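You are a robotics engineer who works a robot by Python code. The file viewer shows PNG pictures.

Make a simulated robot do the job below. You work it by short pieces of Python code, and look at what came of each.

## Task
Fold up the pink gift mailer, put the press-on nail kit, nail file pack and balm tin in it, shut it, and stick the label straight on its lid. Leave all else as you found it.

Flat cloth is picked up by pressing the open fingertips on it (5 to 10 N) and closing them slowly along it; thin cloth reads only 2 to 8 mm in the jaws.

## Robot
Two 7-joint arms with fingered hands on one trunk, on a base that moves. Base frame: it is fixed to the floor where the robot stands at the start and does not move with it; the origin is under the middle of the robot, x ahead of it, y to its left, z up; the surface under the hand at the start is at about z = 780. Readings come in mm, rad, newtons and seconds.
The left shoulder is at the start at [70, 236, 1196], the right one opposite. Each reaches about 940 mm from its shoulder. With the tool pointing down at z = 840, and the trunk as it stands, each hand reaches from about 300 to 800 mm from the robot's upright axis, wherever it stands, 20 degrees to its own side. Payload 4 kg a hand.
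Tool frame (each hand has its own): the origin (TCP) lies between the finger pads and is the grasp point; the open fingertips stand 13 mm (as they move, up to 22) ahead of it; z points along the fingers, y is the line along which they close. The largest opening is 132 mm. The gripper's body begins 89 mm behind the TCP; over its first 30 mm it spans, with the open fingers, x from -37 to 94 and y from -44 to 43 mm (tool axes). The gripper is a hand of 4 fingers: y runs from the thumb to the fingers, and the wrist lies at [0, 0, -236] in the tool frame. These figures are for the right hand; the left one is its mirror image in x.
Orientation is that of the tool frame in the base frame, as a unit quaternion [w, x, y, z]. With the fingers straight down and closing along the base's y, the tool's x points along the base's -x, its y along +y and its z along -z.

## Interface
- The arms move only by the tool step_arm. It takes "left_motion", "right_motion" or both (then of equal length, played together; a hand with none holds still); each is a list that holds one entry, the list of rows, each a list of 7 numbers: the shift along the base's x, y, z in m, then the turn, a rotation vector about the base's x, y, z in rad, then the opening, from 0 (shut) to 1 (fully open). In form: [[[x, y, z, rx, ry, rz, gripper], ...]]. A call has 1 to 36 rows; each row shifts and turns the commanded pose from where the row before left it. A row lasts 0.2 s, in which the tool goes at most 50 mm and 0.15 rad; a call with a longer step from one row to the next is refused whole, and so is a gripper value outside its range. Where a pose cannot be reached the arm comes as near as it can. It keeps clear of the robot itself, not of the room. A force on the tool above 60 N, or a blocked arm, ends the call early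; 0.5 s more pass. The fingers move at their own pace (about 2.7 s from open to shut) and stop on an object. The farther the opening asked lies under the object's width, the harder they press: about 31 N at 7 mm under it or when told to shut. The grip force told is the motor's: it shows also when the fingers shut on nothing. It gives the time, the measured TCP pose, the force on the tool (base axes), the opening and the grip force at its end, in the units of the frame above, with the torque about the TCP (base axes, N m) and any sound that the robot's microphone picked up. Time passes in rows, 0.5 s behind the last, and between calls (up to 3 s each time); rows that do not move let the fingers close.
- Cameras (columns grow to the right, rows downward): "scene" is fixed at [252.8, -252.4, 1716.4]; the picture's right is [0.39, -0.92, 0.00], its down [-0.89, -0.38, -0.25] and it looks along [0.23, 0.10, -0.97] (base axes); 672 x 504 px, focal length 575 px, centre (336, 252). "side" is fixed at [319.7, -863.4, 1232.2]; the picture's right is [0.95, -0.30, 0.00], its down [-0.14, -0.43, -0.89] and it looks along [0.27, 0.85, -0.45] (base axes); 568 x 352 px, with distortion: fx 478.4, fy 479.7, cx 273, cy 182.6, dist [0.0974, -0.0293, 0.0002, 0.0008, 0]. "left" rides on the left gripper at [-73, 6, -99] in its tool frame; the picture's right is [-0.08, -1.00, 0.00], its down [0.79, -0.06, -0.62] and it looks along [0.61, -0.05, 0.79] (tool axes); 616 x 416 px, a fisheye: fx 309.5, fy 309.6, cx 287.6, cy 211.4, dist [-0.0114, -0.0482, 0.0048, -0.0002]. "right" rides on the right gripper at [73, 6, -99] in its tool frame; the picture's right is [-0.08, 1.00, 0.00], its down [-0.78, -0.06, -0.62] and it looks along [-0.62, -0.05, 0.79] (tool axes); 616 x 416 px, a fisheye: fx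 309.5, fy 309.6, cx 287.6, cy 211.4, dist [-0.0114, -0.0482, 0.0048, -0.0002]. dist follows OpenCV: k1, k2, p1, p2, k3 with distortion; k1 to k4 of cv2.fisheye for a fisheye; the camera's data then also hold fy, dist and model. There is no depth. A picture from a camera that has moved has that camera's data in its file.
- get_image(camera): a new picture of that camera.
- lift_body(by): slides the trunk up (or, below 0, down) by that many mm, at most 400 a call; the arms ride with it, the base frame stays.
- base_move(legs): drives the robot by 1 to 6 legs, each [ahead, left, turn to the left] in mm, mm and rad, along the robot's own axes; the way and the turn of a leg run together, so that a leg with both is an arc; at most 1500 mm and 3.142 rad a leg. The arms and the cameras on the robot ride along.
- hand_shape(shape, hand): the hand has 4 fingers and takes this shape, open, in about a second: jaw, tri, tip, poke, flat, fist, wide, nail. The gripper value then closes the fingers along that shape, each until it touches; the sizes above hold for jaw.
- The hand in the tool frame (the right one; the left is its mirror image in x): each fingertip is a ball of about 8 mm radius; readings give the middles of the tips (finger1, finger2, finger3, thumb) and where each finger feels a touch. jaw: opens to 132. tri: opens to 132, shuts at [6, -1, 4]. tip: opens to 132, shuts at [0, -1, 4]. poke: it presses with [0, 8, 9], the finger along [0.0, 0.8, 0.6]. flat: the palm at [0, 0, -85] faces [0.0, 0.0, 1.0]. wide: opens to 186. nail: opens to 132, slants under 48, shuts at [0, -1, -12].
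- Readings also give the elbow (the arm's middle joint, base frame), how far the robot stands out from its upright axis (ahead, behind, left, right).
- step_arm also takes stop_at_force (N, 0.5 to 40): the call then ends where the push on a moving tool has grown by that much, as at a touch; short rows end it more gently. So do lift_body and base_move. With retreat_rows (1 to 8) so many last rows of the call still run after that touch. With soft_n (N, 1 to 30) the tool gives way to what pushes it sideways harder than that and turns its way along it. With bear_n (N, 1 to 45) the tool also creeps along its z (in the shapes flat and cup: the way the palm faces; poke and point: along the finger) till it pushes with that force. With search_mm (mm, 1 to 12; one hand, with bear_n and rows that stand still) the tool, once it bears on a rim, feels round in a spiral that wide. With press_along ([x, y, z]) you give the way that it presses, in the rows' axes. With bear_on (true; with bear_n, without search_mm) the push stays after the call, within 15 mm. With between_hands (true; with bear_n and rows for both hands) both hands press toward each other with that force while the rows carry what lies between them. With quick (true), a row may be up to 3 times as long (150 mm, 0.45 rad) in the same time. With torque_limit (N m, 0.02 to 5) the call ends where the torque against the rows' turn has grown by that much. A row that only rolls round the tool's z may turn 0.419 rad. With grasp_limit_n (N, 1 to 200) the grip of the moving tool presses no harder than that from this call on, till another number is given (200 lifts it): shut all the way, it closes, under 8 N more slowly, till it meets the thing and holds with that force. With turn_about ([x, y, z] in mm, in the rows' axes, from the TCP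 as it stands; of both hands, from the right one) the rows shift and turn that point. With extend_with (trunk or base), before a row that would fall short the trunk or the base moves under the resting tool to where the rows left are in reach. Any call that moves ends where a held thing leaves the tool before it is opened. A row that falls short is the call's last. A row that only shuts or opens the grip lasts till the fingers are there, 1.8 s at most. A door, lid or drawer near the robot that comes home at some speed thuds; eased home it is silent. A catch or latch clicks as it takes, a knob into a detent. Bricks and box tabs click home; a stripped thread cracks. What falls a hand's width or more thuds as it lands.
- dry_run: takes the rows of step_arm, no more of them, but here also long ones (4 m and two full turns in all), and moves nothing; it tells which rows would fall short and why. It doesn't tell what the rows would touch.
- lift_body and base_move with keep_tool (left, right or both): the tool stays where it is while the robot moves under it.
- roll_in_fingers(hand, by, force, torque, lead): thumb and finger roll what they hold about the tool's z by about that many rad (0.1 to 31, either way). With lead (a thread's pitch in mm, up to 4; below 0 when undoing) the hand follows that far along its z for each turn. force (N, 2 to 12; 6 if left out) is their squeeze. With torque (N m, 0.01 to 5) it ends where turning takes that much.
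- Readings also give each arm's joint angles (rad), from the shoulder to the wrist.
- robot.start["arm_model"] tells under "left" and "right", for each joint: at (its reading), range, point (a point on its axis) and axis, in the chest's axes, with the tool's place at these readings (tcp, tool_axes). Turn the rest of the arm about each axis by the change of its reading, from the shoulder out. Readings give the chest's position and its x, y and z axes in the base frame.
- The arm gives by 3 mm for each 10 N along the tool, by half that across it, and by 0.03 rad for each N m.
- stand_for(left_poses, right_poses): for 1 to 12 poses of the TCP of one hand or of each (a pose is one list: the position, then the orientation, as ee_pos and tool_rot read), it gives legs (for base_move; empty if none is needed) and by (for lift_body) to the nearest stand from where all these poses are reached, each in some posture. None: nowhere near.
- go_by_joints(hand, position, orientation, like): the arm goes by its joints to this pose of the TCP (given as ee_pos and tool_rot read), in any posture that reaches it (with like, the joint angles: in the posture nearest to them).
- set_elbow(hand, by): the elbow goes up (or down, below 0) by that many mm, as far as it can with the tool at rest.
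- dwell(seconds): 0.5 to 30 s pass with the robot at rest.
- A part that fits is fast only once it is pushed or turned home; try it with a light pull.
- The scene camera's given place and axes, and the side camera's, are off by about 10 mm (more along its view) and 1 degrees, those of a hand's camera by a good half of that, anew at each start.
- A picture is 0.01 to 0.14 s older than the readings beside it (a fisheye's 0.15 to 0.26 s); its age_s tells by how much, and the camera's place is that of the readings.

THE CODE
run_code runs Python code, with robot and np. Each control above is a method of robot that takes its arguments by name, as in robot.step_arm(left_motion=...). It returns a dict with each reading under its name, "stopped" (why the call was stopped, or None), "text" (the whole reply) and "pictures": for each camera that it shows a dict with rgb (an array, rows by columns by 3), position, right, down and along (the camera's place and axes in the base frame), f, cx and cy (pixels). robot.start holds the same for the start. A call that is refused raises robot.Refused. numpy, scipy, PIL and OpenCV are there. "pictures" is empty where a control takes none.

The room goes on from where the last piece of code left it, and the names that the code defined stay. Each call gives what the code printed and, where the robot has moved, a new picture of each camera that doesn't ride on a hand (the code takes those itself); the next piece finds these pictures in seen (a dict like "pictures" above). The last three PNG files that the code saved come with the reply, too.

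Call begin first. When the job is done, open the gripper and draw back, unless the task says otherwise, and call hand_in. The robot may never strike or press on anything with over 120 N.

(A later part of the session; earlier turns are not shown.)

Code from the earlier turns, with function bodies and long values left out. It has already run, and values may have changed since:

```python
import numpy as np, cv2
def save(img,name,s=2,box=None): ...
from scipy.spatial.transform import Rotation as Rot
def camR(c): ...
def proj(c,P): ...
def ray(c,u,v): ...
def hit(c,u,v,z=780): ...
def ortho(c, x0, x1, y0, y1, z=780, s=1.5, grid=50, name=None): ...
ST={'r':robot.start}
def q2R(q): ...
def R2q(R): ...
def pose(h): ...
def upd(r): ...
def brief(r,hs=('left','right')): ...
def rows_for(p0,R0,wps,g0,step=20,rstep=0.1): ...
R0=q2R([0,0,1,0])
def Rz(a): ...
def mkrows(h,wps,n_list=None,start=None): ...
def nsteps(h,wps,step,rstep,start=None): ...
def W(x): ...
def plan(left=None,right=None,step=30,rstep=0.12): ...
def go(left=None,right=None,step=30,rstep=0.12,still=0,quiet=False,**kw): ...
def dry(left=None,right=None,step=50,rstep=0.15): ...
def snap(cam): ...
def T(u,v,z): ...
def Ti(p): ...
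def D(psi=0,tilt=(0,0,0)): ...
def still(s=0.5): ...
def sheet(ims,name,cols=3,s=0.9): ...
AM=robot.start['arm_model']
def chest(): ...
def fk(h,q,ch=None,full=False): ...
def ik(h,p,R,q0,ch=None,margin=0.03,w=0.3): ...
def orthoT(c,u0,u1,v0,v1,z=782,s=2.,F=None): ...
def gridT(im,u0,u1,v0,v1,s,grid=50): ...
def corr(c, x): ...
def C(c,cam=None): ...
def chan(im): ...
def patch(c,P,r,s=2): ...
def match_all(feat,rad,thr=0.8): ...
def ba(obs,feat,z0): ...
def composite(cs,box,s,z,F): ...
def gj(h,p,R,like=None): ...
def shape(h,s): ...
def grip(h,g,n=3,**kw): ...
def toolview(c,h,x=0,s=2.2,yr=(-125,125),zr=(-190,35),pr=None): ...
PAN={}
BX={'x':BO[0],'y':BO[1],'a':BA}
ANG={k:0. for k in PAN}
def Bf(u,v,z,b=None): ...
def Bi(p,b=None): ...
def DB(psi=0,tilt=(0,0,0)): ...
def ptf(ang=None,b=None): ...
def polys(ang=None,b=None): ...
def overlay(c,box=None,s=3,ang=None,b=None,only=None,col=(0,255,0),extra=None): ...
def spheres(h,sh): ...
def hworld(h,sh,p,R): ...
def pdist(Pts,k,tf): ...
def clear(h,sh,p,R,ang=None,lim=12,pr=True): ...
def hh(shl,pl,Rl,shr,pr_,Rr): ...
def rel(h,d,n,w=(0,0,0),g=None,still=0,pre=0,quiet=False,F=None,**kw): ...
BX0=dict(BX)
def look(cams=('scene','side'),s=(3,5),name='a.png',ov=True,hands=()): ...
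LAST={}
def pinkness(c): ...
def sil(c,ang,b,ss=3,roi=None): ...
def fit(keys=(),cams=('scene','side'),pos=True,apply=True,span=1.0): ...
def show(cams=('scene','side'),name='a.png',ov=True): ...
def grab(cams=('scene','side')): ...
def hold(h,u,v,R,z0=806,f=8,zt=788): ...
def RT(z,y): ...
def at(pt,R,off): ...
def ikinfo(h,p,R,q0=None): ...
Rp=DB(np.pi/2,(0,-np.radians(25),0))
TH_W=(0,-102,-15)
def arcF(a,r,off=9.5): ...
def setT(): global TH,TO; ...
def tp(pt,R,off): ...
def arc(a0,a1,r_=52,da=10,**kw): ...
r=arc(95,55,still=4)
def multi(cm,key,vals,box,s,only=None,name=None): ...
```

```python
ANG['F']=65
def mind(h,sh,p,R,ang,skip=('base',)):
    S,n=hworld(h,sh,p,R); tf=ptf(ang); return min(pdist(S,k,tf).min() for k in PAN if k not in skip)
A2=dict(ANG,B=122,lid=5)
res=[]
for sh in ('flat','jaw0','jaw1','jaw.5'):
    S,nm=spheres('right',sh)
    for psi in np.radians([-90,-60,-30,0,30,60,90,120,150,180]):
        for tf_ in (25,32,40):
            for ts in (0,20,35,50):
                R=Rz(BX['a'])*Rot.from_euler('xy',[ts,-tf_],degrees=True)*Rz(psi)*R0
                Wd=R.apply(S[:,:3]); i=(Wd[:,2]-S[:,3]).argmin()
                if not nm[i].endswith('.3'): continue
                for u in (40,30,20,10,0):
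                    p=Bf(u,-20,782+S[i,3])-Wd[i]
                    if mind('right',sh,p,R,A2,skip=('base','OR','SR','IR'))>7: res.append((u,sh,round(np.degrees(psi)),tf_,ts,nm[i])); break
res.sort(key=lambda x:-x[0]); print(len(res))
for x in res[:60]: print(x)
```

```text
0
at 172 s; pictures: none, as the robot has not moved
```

```python
tf2=ptf(A2); keys=['F','FR','FL','B','BR','BL','lid','WR','WL','tuck']
res=[]
for sh in ('flat','jaw0','jaw1','jaw.5','poke'):
    S,nm=spheres('right',sh)
    for psi in np.radians(np.arange(-90,181,30)):
        for tf_ in (20,28,36,44):
            for ts in (0,20,35,50,60):
                R=Rz(BX['a'])*Rot.from_euler('xy',[ts,-tf_],degrees=True)*Rz(psi)*R0
                Wd=R.apply(S[:,:3]); i=(Wd[:,2]-S[:,3]).argmin()
                if not nm[i].endswith('.3'): continue
                for u in (20,5,-10):
                    Sw=np.c_[Bf(u,-50,782+S[i,3])-Wd[i]+Wd,S[:,3]]
                    ds=[pdist(Sw,k,tf2) for k in keys]; j=int(np.argmin([d.min() for d in ds]))
                    res.append((round(float(ds[j].min()),1),u,sh,round(np.degrees(psi)),tf_,ts,nm[i],keys[j],nm[ds[j].argmin()]))
for u in (20,5,-10):
    for x in sorted([r_ for r_ in res if r_[1]==u],key=lambda x:-x[0])[:12]: print(x)
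```

```text
(0.5, 20, 'flat', -90, 36, 60, 'f3.3', 'WR', 'palm')
(0.2, 20, 'flat', -90, 36, 50, 'f3.3', 'WR', 'palm')
(0.2, 20, 'flat', -60, 36, 60, 'f3.3', 'FR', 'palm')
(-0.0, 20, 'flat', -90, 36, 35, 'f3.3', 'lid', 'palm')
(-0.1, 20, 'flat', -90, 36, 0, 'f1.3', 'lid', 'palm')
(-0.2, 20, 'flat', -90, 36, 20, 'f3.3', 'lid', 'palm')
(-0.3, 20, 'flat', -90, 44, 60, 'f3.3', 'FR', 'palm')
(-2.9, 20, 'flat', -60, 36, 50, 'f3.3', 'FR', 'palm')
(-3.3, 20, 'flat', -60, 28, 60, 'f3.3', 'WR', 'palm')
(-4.2, 20, 'jaw0', -60, 36, 35, 'f3.3', 'lid', 'f3.1')
(-4.7, 20, 'flat', -30, 36, 60, 'f1.3', 'WR', 'palm')
(-4.9, 20, 'flat', -90, 44, 50, 'f3.3', 'FR', 'palm')
(2.6, 5, 'flat', -30, 20, 60, 'f3.3', 'FR', 'palm')
(1.2, 5, 'flat', -60, 28, 20, 'f3.3', 'lid', 'palm')
(1.2, 5, 'flat', -60, 28, 35, 'f3.3', 'F', 'palm')
(0.8, 5, 'jaw1', 30, 28, 50, 'th.3', 'F', 'palm')
(0.2, 5, 'flat', -30, 20, 50, 'f3.3', 'WR', 'pod')
(-0.1, 5, 'flat', -90, 36, 0, 'f1.3', 'F', 'th.1')
(-0.1, 5, 'jaw0', -90, 36, 0, 'f1.3', 'lid', 'f2.1')
(-0.1, 5, 'jaw0', -90, 36, 60, 'f3.3', 'lid', 'f2.1')
(-0.2, 5, 'flat', -90, 36, 20, 'f3.3', 'F', 'th.1')
(-0.2, 5, 'jaw0', -90, 36, 20, 'f3.3', 'lid', 'f2.1')
(-0.2, 5, 'jaw0', -90, 36, 35, 'f3.3', 'lid', 'f2.1')
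(-0.2, 5, 'jaw0', -90, 36, 50, 'f3.3', 'lid', 'f2.1')
(6.0, -10, 'flat', -60, 36, 0, 'f1.3', 'F', 'th.1')
(4.1, -10, 'flat', -90, 28, 20, 'f3.3', 'tuck', 'wrist')
(3.3, -10, 'jaw0', 90, 36, 0, 'f2.3', 'lid', 'th.1')
(3.3, -10, 'jaw0', 90, 36, 20, 'f2.3', 'lid', 'th.1')
(3.1, -10, 'flat', -90, 28, 35, 'f3.3', 'F', 'th.1')
(3.0, -10, 'flat', 90, 36, 60, 'f1.3', 'FR', 'palm')
(1.6, -10, 'jaw0', -60, 20, 60, 'f3.3', 'WR', 'palm')
(1.3, -10, 'flat', -90, 28, 0, 'f1.3', 'tuck', 'wrist')
(1.2, -10, 'jaw0', -60, 28, 20, 'f3.3', 'F', 'th.1')
(1.2, -10, 'jaw0', 60, 36, 0, 'f2.3', 'F', 'f1.1')
(1.1, -10, 'jaw0', -90, 28, 60, 'f3.3', 'WR', 'palm')
(0.7, -10, 'flat', -30, 44, 0, 'f1.3', 'lid', 'pod')
at 172 s; pictures: none, as the robot has not moved
```

```python
go(right=[tp((-170,-60,850),Rp,TH_W),(Bf(-200,-300,930),DB(1.2))],quiet=True)
rel('left',(0,0,8),2,quiet=True)
go(left=(Bf(-45,0,800),DB(-0.153)),step=10)
grab(); fit([])
# table edge in the B0 frame: u=-134-0.057 v
def edge_u(v):
    a=Bi(Bf(-134+0.057*280,-280,0,BX0)); b=Bi(Bf(-134-0.057*280,280,0,BX0)); return a[0]+(b[0]-a[0])*(v-a[1])/(b[1]-a[1])
print(edge_u(-200),edge_u(0),edge_u(200))
da=(BX0['a']+0.057)-BX['a']; print(da)
du=edge_u(0)+27
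go(left=[(Bf(-52,0,800),DB(-0.153)),(Bf(-52+du,5,800),DB(-0.153+da))],step=6)
pn=Bf(du,5,0); BX['x'],BX['y']=pn[:2]; BX['a']+=da
rel('left',(30,0,30),3,quiet=True)
grab(); fit([]); show(); print(edge_u(-200),edge_u(0),edge_u(200))
```

```text
t=178.1 stop=None
 left p=[375.9, 43.9, 798.3] F=[-0.7, 0.1, 0.6] T=[0.0, 0.02, -0.02] w=131.7 g=0.0
fit d [-9.  -4.  -0.5] {} pose in B0 [-22.1  21.8] 0.95
-104.96843898110765 -113.02714049611632 -121.08584201112497
0.04033333333333339
t=182.0 stop=None
 left p=[278.8, 18.0, 799.5] F=[0.2, -0.5, -0.9] T=[0.0, 0.0, -0.02] w=131.7 g=0.0
fit d [-1.   0.5 -2. ] {} pose in B0 [-109.1   26.2] 2.5
-23.743498383725417 -26.397998717528754 -29.05249905133209
at 183 s; pictures: scene, side, a.png
```

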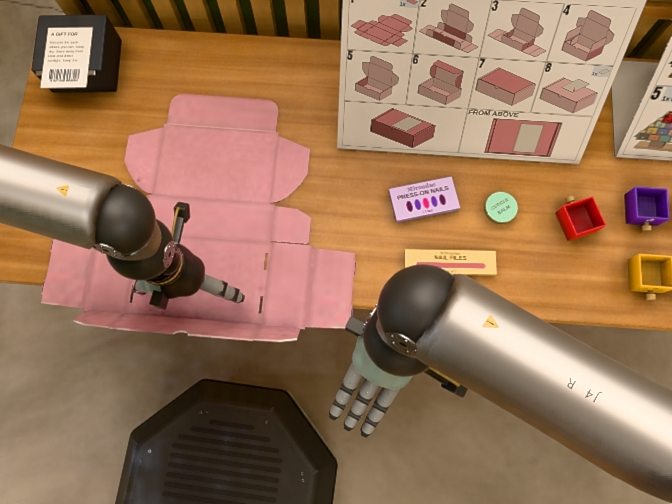

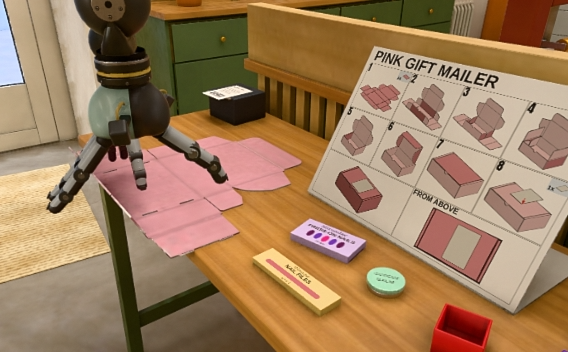

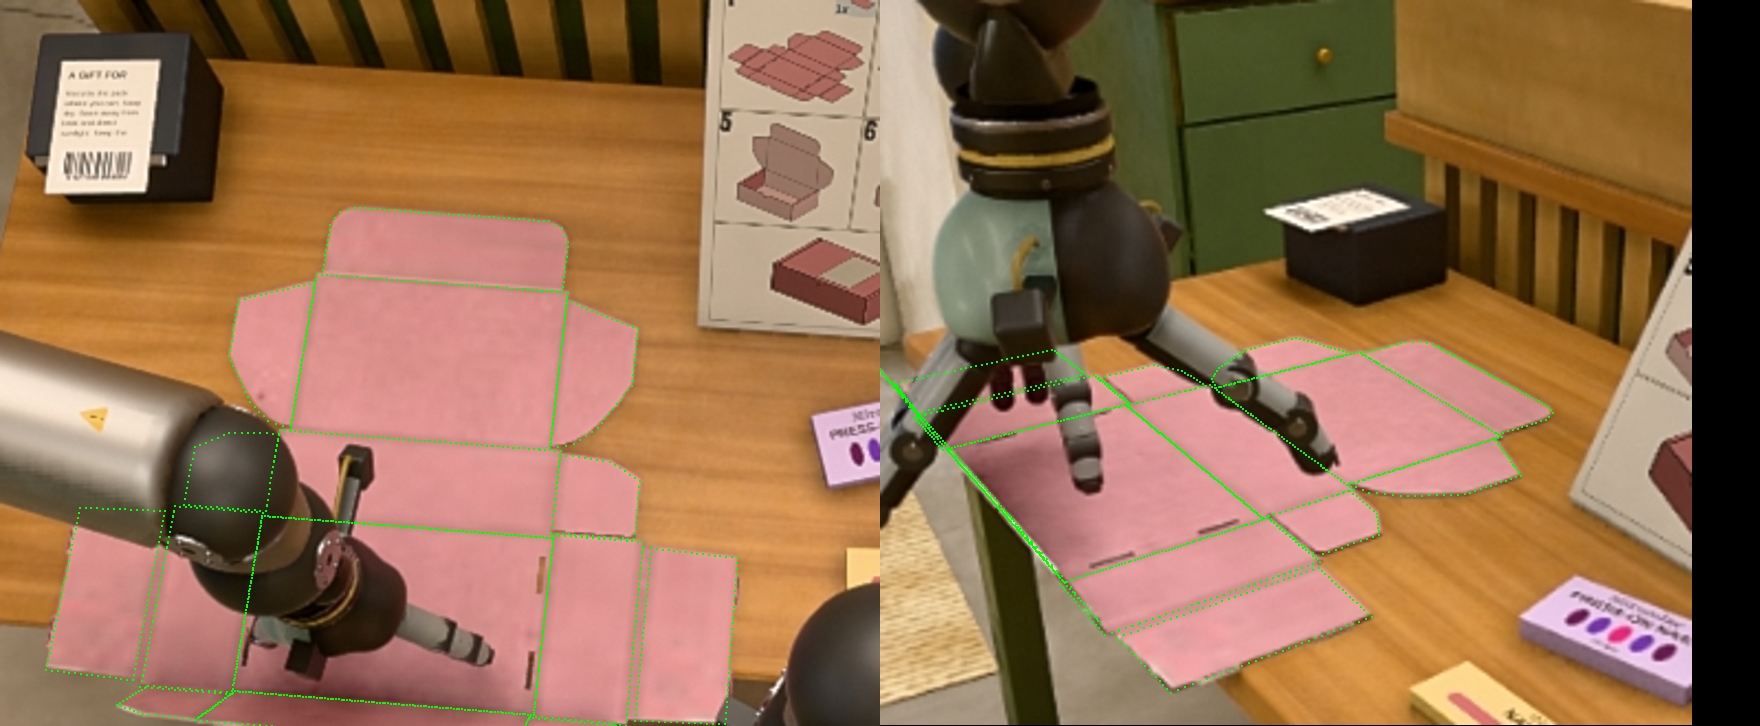

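```python
def onpanel(k,u,v,off,ang=None):
    Rm,t=ptf(ang)[k]; return Rm@np.array([u,v,off])+t
TH5=(0,-43,4)
def spat(Bd,pitch=20,roll=None,yaw=0,cu=149,cv=90):
    roll=np.interp(Bd,[0,15,122],[0,0,80]) if roll is None else roll
    a=np.radians(pitch); R=RT((0,-np.cos(a),-np.sin(a)),(0,0,1))
    R=Rz(np.radians(yaw))*R; R=Rot.from_rotvec(R.apply([0,0,1])*np.radians(roll))*R
    c=onpanel('lid',cu,cv,-9.5,dict(ANG,B=Bd,lid=0))
    return at(c,R,TH5),R
print(Ti(Bf(0,0,0)))
q=np.array(ST['r']['left_joint angles'])
cp,ca=chest()
for Bd in (16,30,50,70,90,105,122):
    p,R=spat(Bd); print(Bd,R.apply([0,1,0]).round(2),end=' '); clear('left','jaw.5',p,R,dict(ANG,B=Bd)); q=ikinfo('left',p,R,q)
```

```text
[425.80304019   1.71922264   0.        ]
16 [ 0.09 -0.33  0.94] {'B': (3.0, 'th.2'), 'lid': (-2.0, 'th.3'), 'BL': (5.6, 'th.2'), 'WL': (-3.1, 'th.2'), 'tbl': (4.2, 'th.1')}
[ 1.48 -0.02 -2.54  2.21 -1.44 -1.83 -2.9 ] 317.5 elbow [ 414.  207. 1257.] wrist [ 250.   72. 1071.]
30 [-0.08 -0.38  0.92] {'B': (4.2, 'th.2'), 'lid': (-1.6, 'th.3'), 'BL': (7.2, 'th.2'), 'WL': (-2.4, 'th.2')}
[ 1.55 -0.06 -2.54  2.27 -1.44 -1.81 -2.97] 306.5 elbow [ 415.  195. 1280.] wrist [ 248.   71. 1091.]
50 [-0.32 -0.43  0.84] {'B': (5.3, 'th.3'), 'lid': (-0.7, 'th.3'), 'BL': (8.9, 'th.2'), 'WL': (-1.6, 'th.1')}
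[ 1.76 -0.22 -2.54  2.41 -1.44 -1.67 -2.97] 297.8 elbow [ 404.  140. 1349.] wrist [ 230.   64. 1141.]
70 [-0.54 -0.45  0.71] {'B': (5.3, 'th.3'), 'lid': (0.6, 'th.3'), 'BL': (10.4, 'th.2'), 'WL': (-1.4, 'th.1')}
[ 1.9  -0.37 -2.54  2.48 -1.44 -1.61 -2.97] 294.3 elbow [ 378.   90. 1391.] wrist [ 214.   60. 1164.]
90 [-0.73 -0.44  0.52] {'B': (5.3, 'th.3'), 'lid': (0.6, 'th.3'), 'BL': (11.5, 'th.2'), 'WL': (1.3, 'th.1')}
[ 1.93 -0.37 -2.54  2.48 -1.44 -1.65 -2.97] 312.5 elbow [ 376.   90. 1400.] wrist [ 218.   60. 1169.]
105 [-0.84 -0.41  0.36] {'B': (5.3, 'th.3'), 'lid': (0.6, 'th.3'), 'WL': (2.9, 'th.3')}
[ 1.95 -0.37 -2.54  2.48 -1.44 -1.68 -2.97] 341.9 elbow [ 374.   90. 1406.] wrist [ 221.   60. 1172.]
122 [-0.92 -0.36  0.16] {'B': (5.3, 'th.3'), 'lid': (0.6, 'th.3'), 'WL': (1.8, 'f3.1')}
[ 1.97 -0.37 -2.54  2.48 -1.44 -1.7  -2.97] 388.3 elbow [ 372.   90. 1413.] wrist [ 224.   60. 1175.]
at 183 s; pictures: none, as the robot has not moved
```

```python
rng=np.random.default_rng(0)
def ikm(h,p,R,n=14,ch=None,pr=True):
    rg=np.array(AM[h]['range']); out=[]
    for i in range(n):
        q0=rng.uniform(rg[:,0]*.8,rg[:,1]*.8); q0[1]=rng.uniform(-.1,1.3); q0[2]=rng.uniform(-2.4,0); q0[0]=rng.uniform(0,2.3)
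        q,e=ik(h,p,R,q0,ch)
        if e<1: out.append((float(np.minimum(q-rg[:,0],rg[:,1]-q).min()),q))
    out.sort(key=lambda x:-x[0])
    if pr:
        for m,q in out[:4]:
            pts=fk(h,q,ch,full=True)[2]; print(round(m,2),q.round(2),'elbow',Ti(pts[3]).round(),'wrist',Ti(pts[4]).round())
    return [q for m,q in out]
def spat(Bd,pitch=None,roll=None,yaw=0,cu=145,cv=92):
    roll=np.interp(Bd,[0,15,122],[0,0,88]) if roll is None else roll
    pitch=np.interp(Bd,[0,30,122],[18,18,25]) if pitch is None else pitch
    a=np.radians(pitch); R=RT((0,-np.cos(a),-np.sin(a)),(0,0,1))
    R=Rz(np.radians(yaw))*R; R=Rot.from_rotvec(R.apply([0,0,1])*np.radians(roll))*R
    c=onpanel('lid',cu,cv,-9.5,dict(ANG,B=Bd,lid=0))
    return at(c,R,TH5),R
for Bd in (18,70,122):
    p,R=spat(Bd); print(Bd,end=' '); clear('left','jaw.5',p,R,dict(ANG,B=Bd)); ikm('left',p,R)
    print(' lower'); ikm('left',p,R,ch=(cp-[0,0,100],ca))
```

```text
18 {'B': (0.4, 'th.2'), 'lid': (-1.1, 'th.3'), 'BL': (2.7, 'th.2'), 'WL': (-2.2, 'th.2'), 'tbl': (4.0, 'th.1')}
1.05 [ 0.9   0.68 -1.52  1.08 -0.41  0.89  0.53] elbow [ 299.  427. 1134.] wrist [517. 346. 975.]
1.0 [ 0.88  0.68 -1.48  1.08 -0.46  0.88  0.5 ] elbow [ 297.  426. 1131.] wrist [519. 346. 976.]
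0.97 [ 0.93  0.69 -1.59  1.1  -0.32  0.9   0.6 ] elbow [ 301.  429. 1139.] wrist [513. 346. 973.]
0.87 [ 0.96  0.69 -1.69  1.11 -0.19  0.91  0.7 ] elbow [ 305.  430. 1145.] wrist [508. 346. 969.]
 lower
1.02 [ 1.    0.86 -1.46  1.41 -0.45  0.77  0.68] elbow [ 284.  475. 1080.] wrist [513. 355. 967.]
1.0 [ 0.99  0.85 -1.45  1.41 -0.47  0.76  0.67] elbow [ 284.  475. 1078.] wrist [514. 355. 967.]
0.91 [ 0.94  0.84 -1.35  1.39 -0.56  0.75  0.62] elbow [ 280.  472. 1069.] wrist [517. 356. 969.]
0.86 [ 0.91  0.84 -1.3   1.39 -0.61  0.74  0.59] elbow [ 278.  471. 1063.] wrist [518. 357. 969.]
70 {'B': (2.6, 'th.3'), 'lid': (0.6, 'th.3'), 'BL': (7.3, 'th.2'), 'WL': (0.6, 'th.2')}
0.97 [ 0.8   0.92 -1.38  1.54 -0.47  0.63 -0.19] elbow [ 244.  491. 1153.] wrist [ 454.  355. 1023.]
0.96 [ 0.84  0.92 -1.45  1.55 -0.42  0.63 -0.16] elbow [ 248.  492. 1159.] wrist [ 452.  355. 1022.]
0.96 [ 0.84  0.93 -1.45  1.55 -0.41  0.64 -0.15] elbow [ 248.  492. 1160.] wrist [ 452.  355. 1022.]
0.96 [ 0.92  0.93 -1.58  1.56 -0.31  0.65 -0.09] elbow [ 256.  493. 1172.] wrist [ 449.  354. 1021.]
 lower
0.74 [ 0.73  1.01 -1.05  1.77 -0.69  0.53 -0.08] elbow [ 222.  513. 1068.] wrist [ 454.  361. 1017.]
0.74 [ 0.75  1.02 -1.08  1.77 -0.67  0.54 -0.08] elbow [ 223.  514. 1072.] wrist [ 453.  361. 1017.]
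0.74 [ 0.78  1.03 -1.13  1.78 -0.63  0.54 -0.06] elbow [ 225.  516. 1077.] wrist [ 452.  361. 1017.]
0.73 [ 0.89  1.05 -1.29  1.78 -0.53  0.56 -0.01] elbow [ 231.  520. 1094.] wrist [ 450.  360. 1016.]
122 {'B': (2.6, 'th.3'), 'lid': (0.6, 'th.3'), 'BL': (10.7, 'th.3'), 'WL': (2.9, 'palm')}
0.77 [ 0.4   0.98 -0.99  1.74 -0.66  0.42 -1.1 ] elbow [ 171.  508. 1122.] wrist [ 385.  362. 1011.]
0.77 [ 0.44  0.99 -1.05  1.75 -0.62  0.43 -1.08] elbow [ 175.  510. 1127.] wrist [ 385.  362. 1011.]
0.75 [ 0.76  1.05 -1.52  1.77 -0.34  0.48 -0.94] elbow [ 209.  520. 1169.] wrist [ 379.  359. 1011.]
0.74 [ 0.83  1.05 -1.62  1.77 -0.28  0.49 -0.91] elbow [ 217.  520. 1177.] wrist [ 378.  359. 1010.]
 lower
0.52 [ 0.39  1.09 -0.79  2.   -0.74  0.37 -0.89] elbow [ 159.  532. 1055.] wrist [ 382.  366. 1006.]
0.51 [ 0.44  1.12 -0.87  2.   -0.69  0.38 -0.87] elbow [ 163.  535. 1064.] wrist [ 381.  365. 1006.]
0.5 [ 0.83  1.2  -1.39  2.02 -0.44  0.42 -0.78] elbow [ 190.  546. 1112.] wrist [ 377.  364. 1006.]
0.5 [ 0.88  1.2  -1.45  2.02 -0.41  0.42 -0.77] elbow [ 193.  546. 1117.] wrist [ 376.  364. 1006.]
at 183 s; pictures: none, as the robot has not moved
```

```python
p18,R18=spat(18)
go(left=[(Bf(20,150,930),DB(0)),(Bf(40,220,930),DB(1.57),0.5),(Bf(80,240,930),DB(3.1))],quiet=True)
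r=go(left=[(at(Bf(145,215,850),R18,TH5),R18),(at(Bf(145,205,798),R18,TH5),R18)]); print(r['left_fingertips'],r['left_joint angles'])
shape('right','jaw')
Rl=DB(0,(0,-np.radians(25),0)); F1=(23,74,5)
go(right=[(Bf(-100,-150,920),DB(0.3)),tp((-56,50,850),Rl,F1),tp((-56,50,794),Rl,F1)])
def tipsB(h): 
    p,R=pose(h); return np.array([Bi(p+R.apply(t)) for t in ST['r'][h+'_fingertips']]).round(1)
print(tipsB('right'),tipsB('left'))
ims=[]
for z in (788,785):
    go(right=[tp((-56,50,z),Rl,F1)],step=1,still=2); print(tipsB('right')[0])
    ims.append(overlay(C(snap('side')),(70,90,330,270),3.3))
ims.append(overlay(C(snap('left')),None,1.4))
sheet(ims,'a.png',2,1)
```

```text
t=193.9 stop=None
 left p=[402.6, 264.2, 839.3] F=[0.3, 0.1, 0.5] T=[0.01, 0.04, 0.02] w=65.4 g=0.0
[[-23.7, 41.4, 5.5], [0.7, 40.1, 6.0], [23.0, 39.8, 5.9], [-0.3, -43.2, 3.4]] [0.951, 0.799, -1.676, 0.981, -0.305, 1.129, 0.55]
right jaw [[22.9, 73.8, 5.5], [0.2, 70.3, 9.1], [-23.4, 73.8, 4.7], [1.0, -74.8, 2.8]] 131.1
t=200.0 stop=None
 right p=[301.4, -0.0, 808.7] F=[0.0, -0.7, 1.1] T=[-0.01, 0.0, 0.01] w=131.1 g=0.0
[[-54.3  50.1 793.9]
 [-32.2  46.7 800.2]
 [-12.6  50.2 814.1]
 [-35.4 -98.4 805.9]] [[117.7 178.3 875.5]
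 [142.1 178.  875.2]
 [164.4 177.9 876. ]
 [145.  205.9 796.8]]
t=201.9 stop=None
 right p=[299.6, -2.4, 803.6] F=[1.2, -0.7, 3.2] T=[0.16, 0.09, 0.03] w=131.1 g=0.1
  | left_mean force: [0.21, 0.11, 0.02]
  | right_mean force: [0.57, -0.57, 2.55]
  | right_touch: [[26.9, 79.7, 10.9], -, -, -]
[-57.3  48.7 789.4]
t=203.4 stop=None
 right p=[299.3, -1.7, 800.3] F=[0.6, -1.0, 2.7] T=[0.14, 0.12, 0.01] w=131.1 g=0.1
  | left_mean force: [0.16, 0.41, 0.24]
  | right_mean force: [0.21, -0.92, 2.66]
  | right_touch: [[26.0, 78.5, 11.3], -, -, -]
[-57.1  50.5 785.7]
at 203 s; pictures: scene, side, a.png
```

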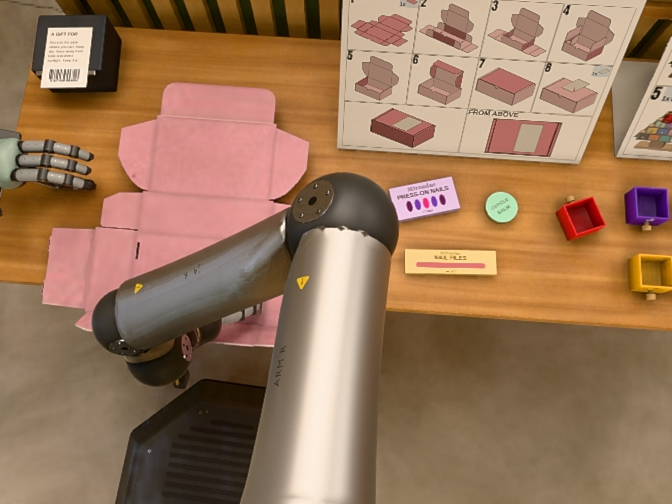

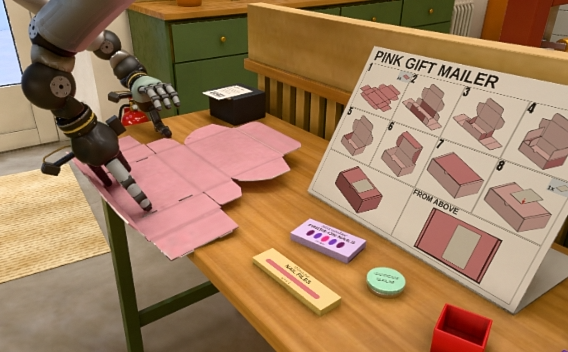

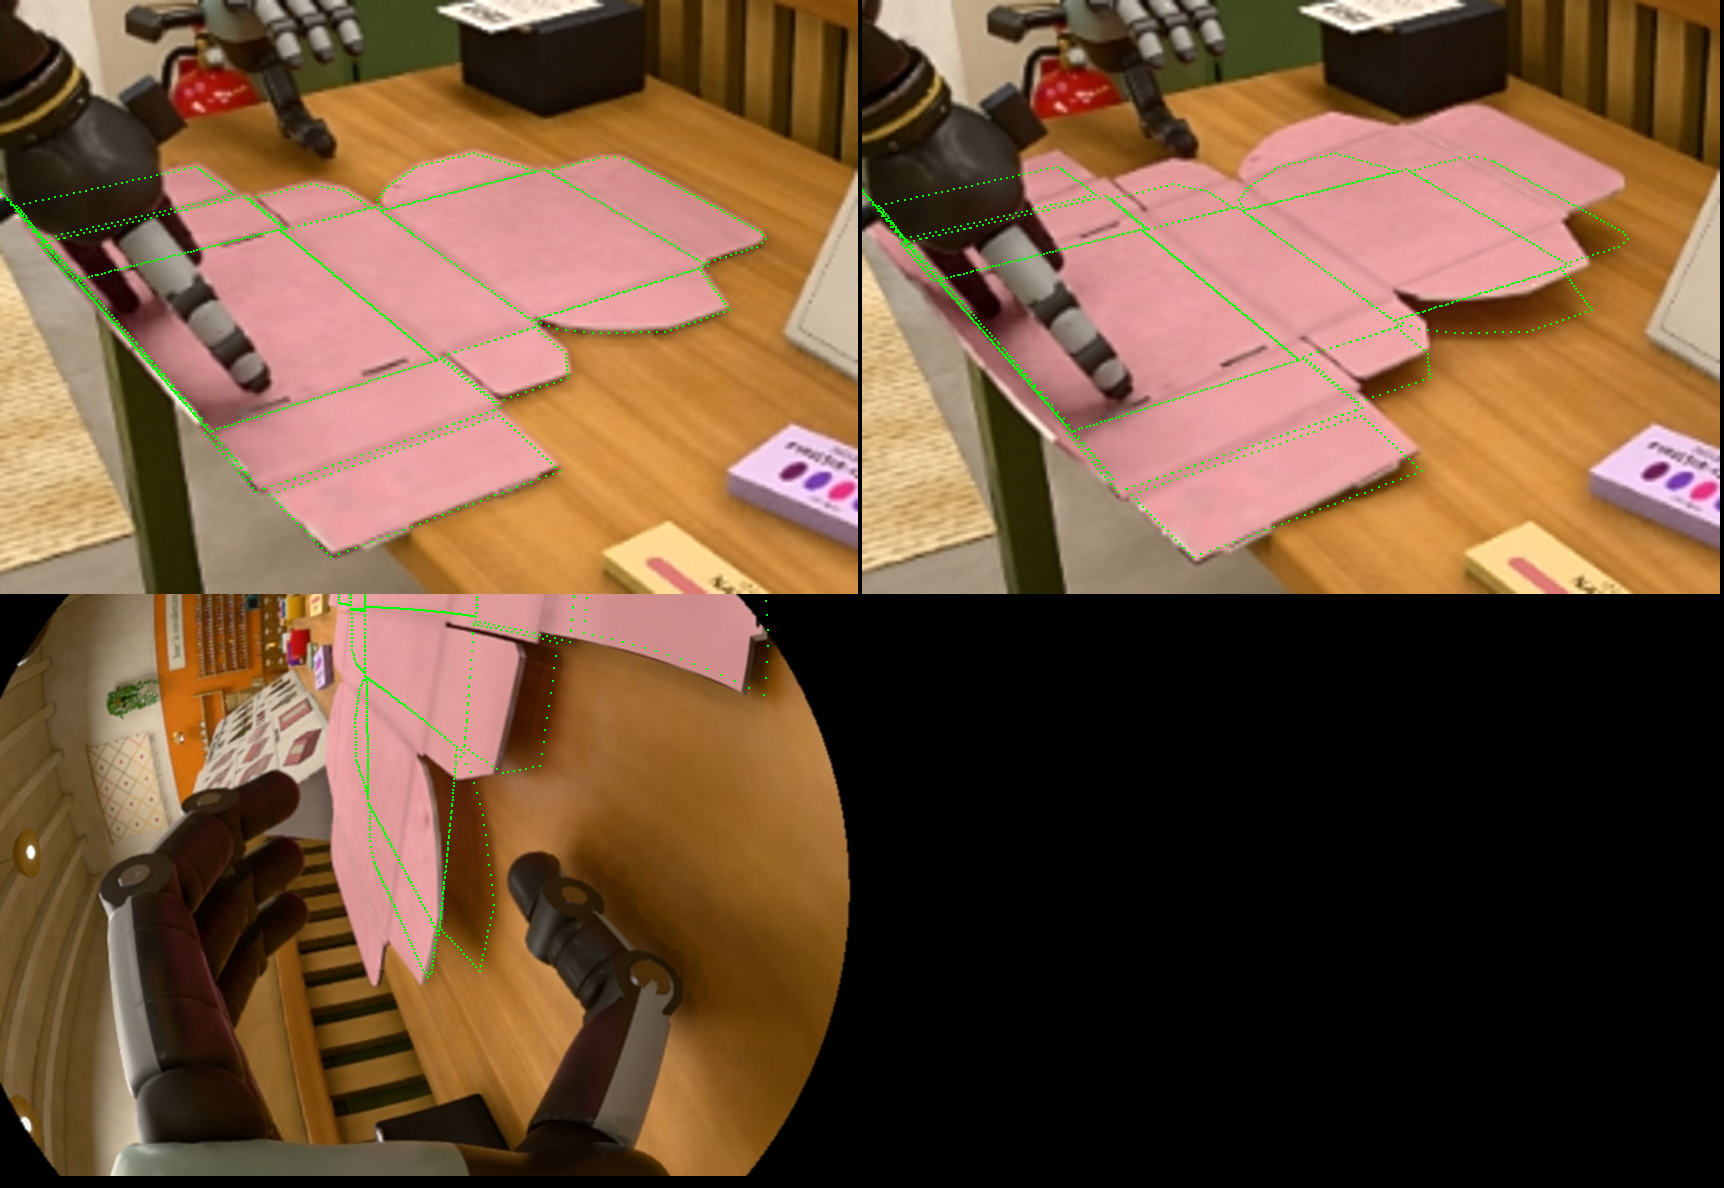

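```python
rel('right',(0,0,-3.8),4,still=2); print(tipsB('right')[0])
grab(('side','left','scene'))
def tri(obs):
    A=np.zeros((3,3)); b=np.zeros(3)
    for c,(u,v) in obs:
        d=ray(c,u,v); M=np.eye(3)-np.outer(d,d); A+=M; b+=M@np.asarray(c['position'])
    return np.linalg.solve(A,b)
def tipped(u,v,th):
    th=np.radians(th); return Bf(-26+(u+26)*np.cos(th),v,781+(u+26)*np.sin(th))
ex=np.array([tipped(138.5,v,t) for v in(102,-102) for t in (8,10,12,14,16)])
sheet([overlay(LAST['side'],(70,90,330,270),3.3,only=(),extra=ex),overlay(LAST['left'],None,1.4,only=(),extra=ex)],'a.png',2,1)
```

```text
t=204.8 stop=None
 right p=[299.8, -0.2, 795.7] F=[-0.6, -0.2, 3.5] T=[0.2, 0.13, 0.04] w=131.1 g=0.0
  | left_mean force: [-0.05, -0.03, -0.21]
  | right_mean force: [-0.19, -0.16, 2.51]
  | right_touch: [[26.2, 76.6, 10.9], -, -, -]
   B: [-37.3 -23.3 795.7]
[-56.1  51.8 781.2]
at 205 s; pictures: scene, side, a.png
```

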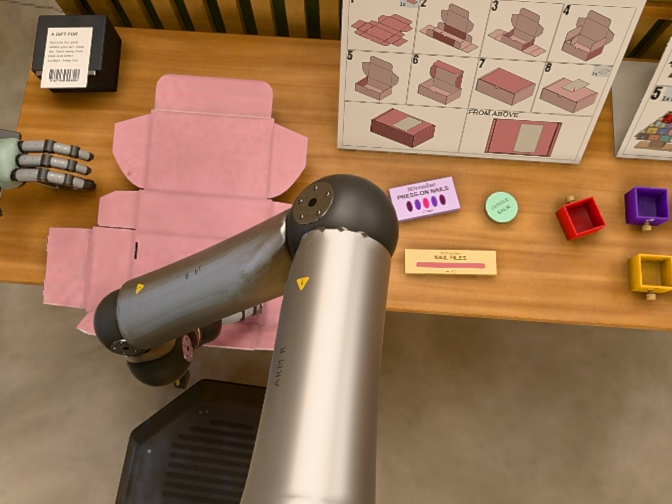

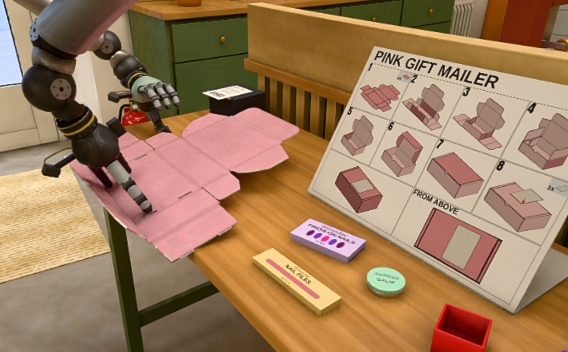

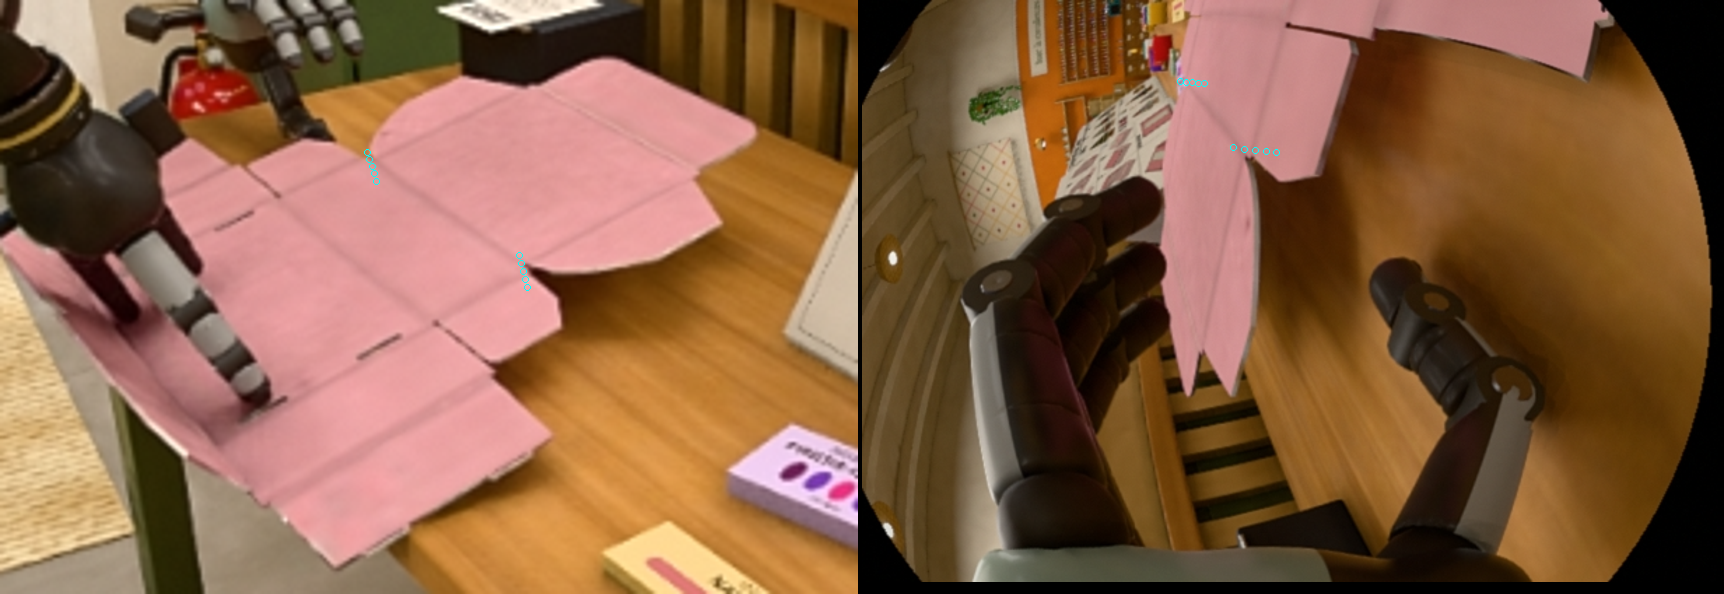

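```python
r=go(left=[(at(Bf(145,92,798),R18,TH5),R18)],step=6,stop_at_force=3)
rel('right',(0,0,14),7,quiet=True)
ph=Bf(3,-25,795)
for Bd in (30,60,80,90):
    A=dict(ANG,B=Bd); print(Bd,hh('jaw.5',*spat(Bd),'jaw1',ph,DB(0)),end=' '); clear('right','jaw1',ph,DB(0),A,lim=25)
go(right=[(Bf(-25,-25,835),DB(0,(0,-0.2,0))),(Bf(3,-25,822),DB(0))],quiet=True)
grab(); show()
```

```text
t=209.8 stop=None
 left p=[437.0, 155.7, 840.9] F=[0.7, 0.0, 0.4] T=[0.0, 0.04, 0.01] w=65.4 g=0.0
  | right_touch: [[26.0, 76.9, 10.9], -, -, -]
30 (71.8, 'f1.3', 'f3.1') {'base': (0.2, 'f1.3'), 'OR': (7.4, 'th.3'), 'tbl': (2.0, 'f1.3')}
60 (46.6, 'f1.3', 'f3.1') {'base': (0.2, 'f1.3'), 'OR': (7.4, 'th.3'), 'tbl': (2.0, 'f1.3')}
80 (41.6, 'f3.3', 'palm') {'base': (0.2, 'f1.3'), 'lid': (18.0, 'pod'), 'OR': (7.4, 'th.3'), 'tbl': (2.0, 'f1.3')}
90 (40.5, 'f3.3', 'palm') {'base': (0.2, 'f1.3'), 'lid': (-5.9, 'pod'), 'tuck': (22.1, 'wrist'), 'OR': (7.4, 'th.3'), 'tbl': (2.0, 'f1.3')}
at 213 s; pictures: scene, side, a.png
```

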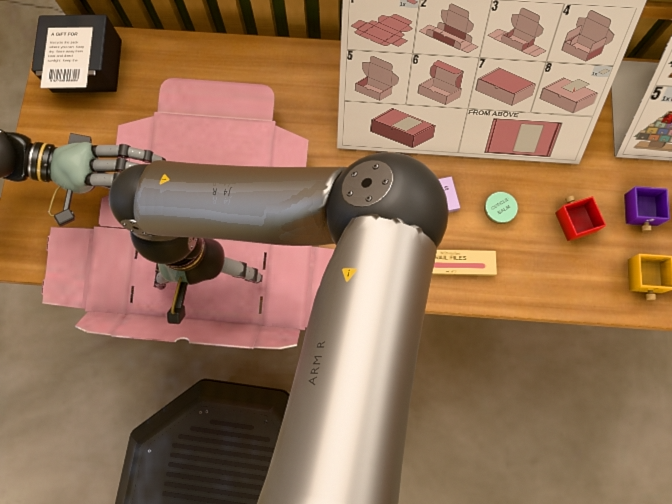

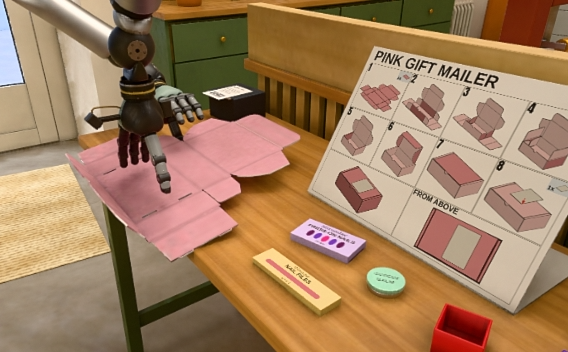

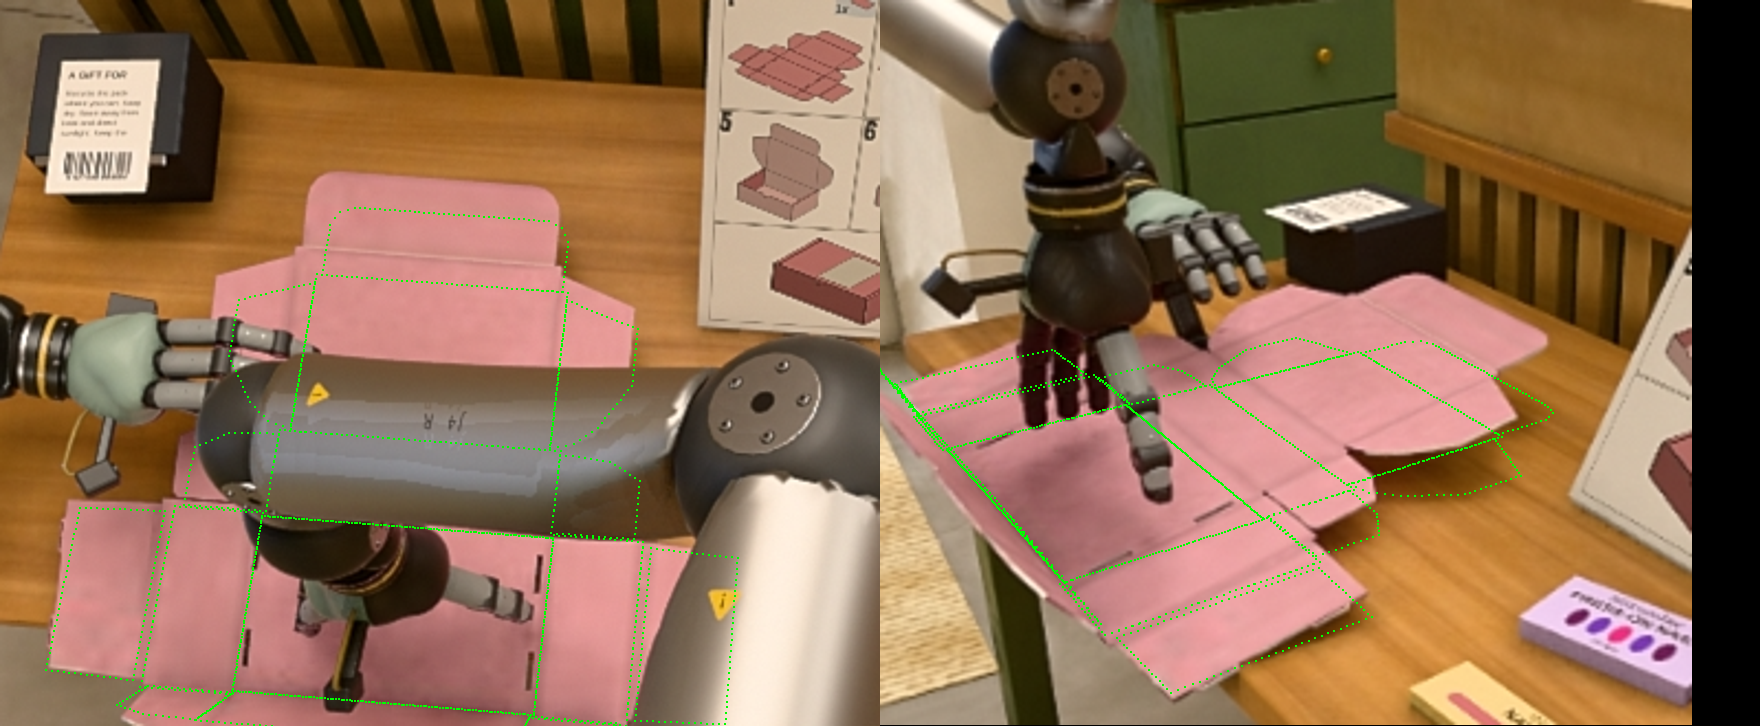

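```python
go(right=(Bf(14,-20,818),DB(0)),quiet=True)
r=rel('right',(0,0,-26),13,stop_at_force=14)
rel('right',(0,0,0),8,bear_n=24,bear_on=True)
ANG['B']=14; grab(); fit(['B'])
r=go(left=[spat(b) for b in (20,28,36,44,52)],step=4,stop_at_force=8,still=3)
ANG['B']=50; grab(('scene','side','left','right')); fit(['B','lid']); show(('scene','side','left','right'))
```

```text
t=216.7 stop=None
 right p=[347.3, 20.3, 795.1] F=[0.0, -1.1, 11.2] T=[0.35, -0.07, -0.06] w=131.5 g=0.0
  | left_touch: [-, -, -, [-2.4, -40.2, -19.8]]
  | right_touch: [-, [0.0, 73.6, 11.8], [-24.1, 76.4, 11.3], [0.1, -75.8, 10.5]]
   B: [ 14.2 -18.6 795.1]
t=218.8 stop=None
 right p=[348.5, 21.3, 792.7] F=[-0.1, -2.0, 22.9] T=[0.25, 0.03, -0.07] w=131.0 g=0.1
  | left_mean force: [-1.01, 0.14, -4.88]
  | left_touch: [-, -, -, [-2.4, -38.4, -18.2]]
  | right_mean force: [0.06, -1.34, 20.97]
  | right_still pressing with: 24
  | right_touch: [[23.2, 75.3, 11.2], [-0.3, 75.2, 10.7], [-23.3, 77.0, 11.3], [-0.1, -76.8, 9.9]]
   B: [ 15.7 -18.  792.7]
fit d [-1.2  1.2 -1.5  9. ] {'B': np.float64(23.0)} pose in B0 [-109.9   27.7] 1.93
t=223.0 stop=None
 left p=[399.1, 145.2, 871.8] F=[1.9, 0.6, -3.4] T=[-0.08, -0.02, -0.04] w=65.3 g=0.0
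  | left_mean force: [1.67, 0.19, -3.64]
  | left_touch: [-, -, -, [-4.2, -39.2, -17.3]]
  | right_mean force: [-0.33, -1.85, 22.84]
  | right_still pressing with: 24
  | right_touch: [[23.3, 74.3, 11.1], [0.3, 74.2, 11.1], [-23.8, 74.5, 11.2], [-0.1, -77.0, 10.6]]
fit d [-2.5 -1.8  2.   0.   2. ] {'B': np.float64(50.0), 'lid': np.float64(2.0)} pose in B0 [-112.8   26.7] 2.69
at 223 s; pictures: scene, side, a.png
```

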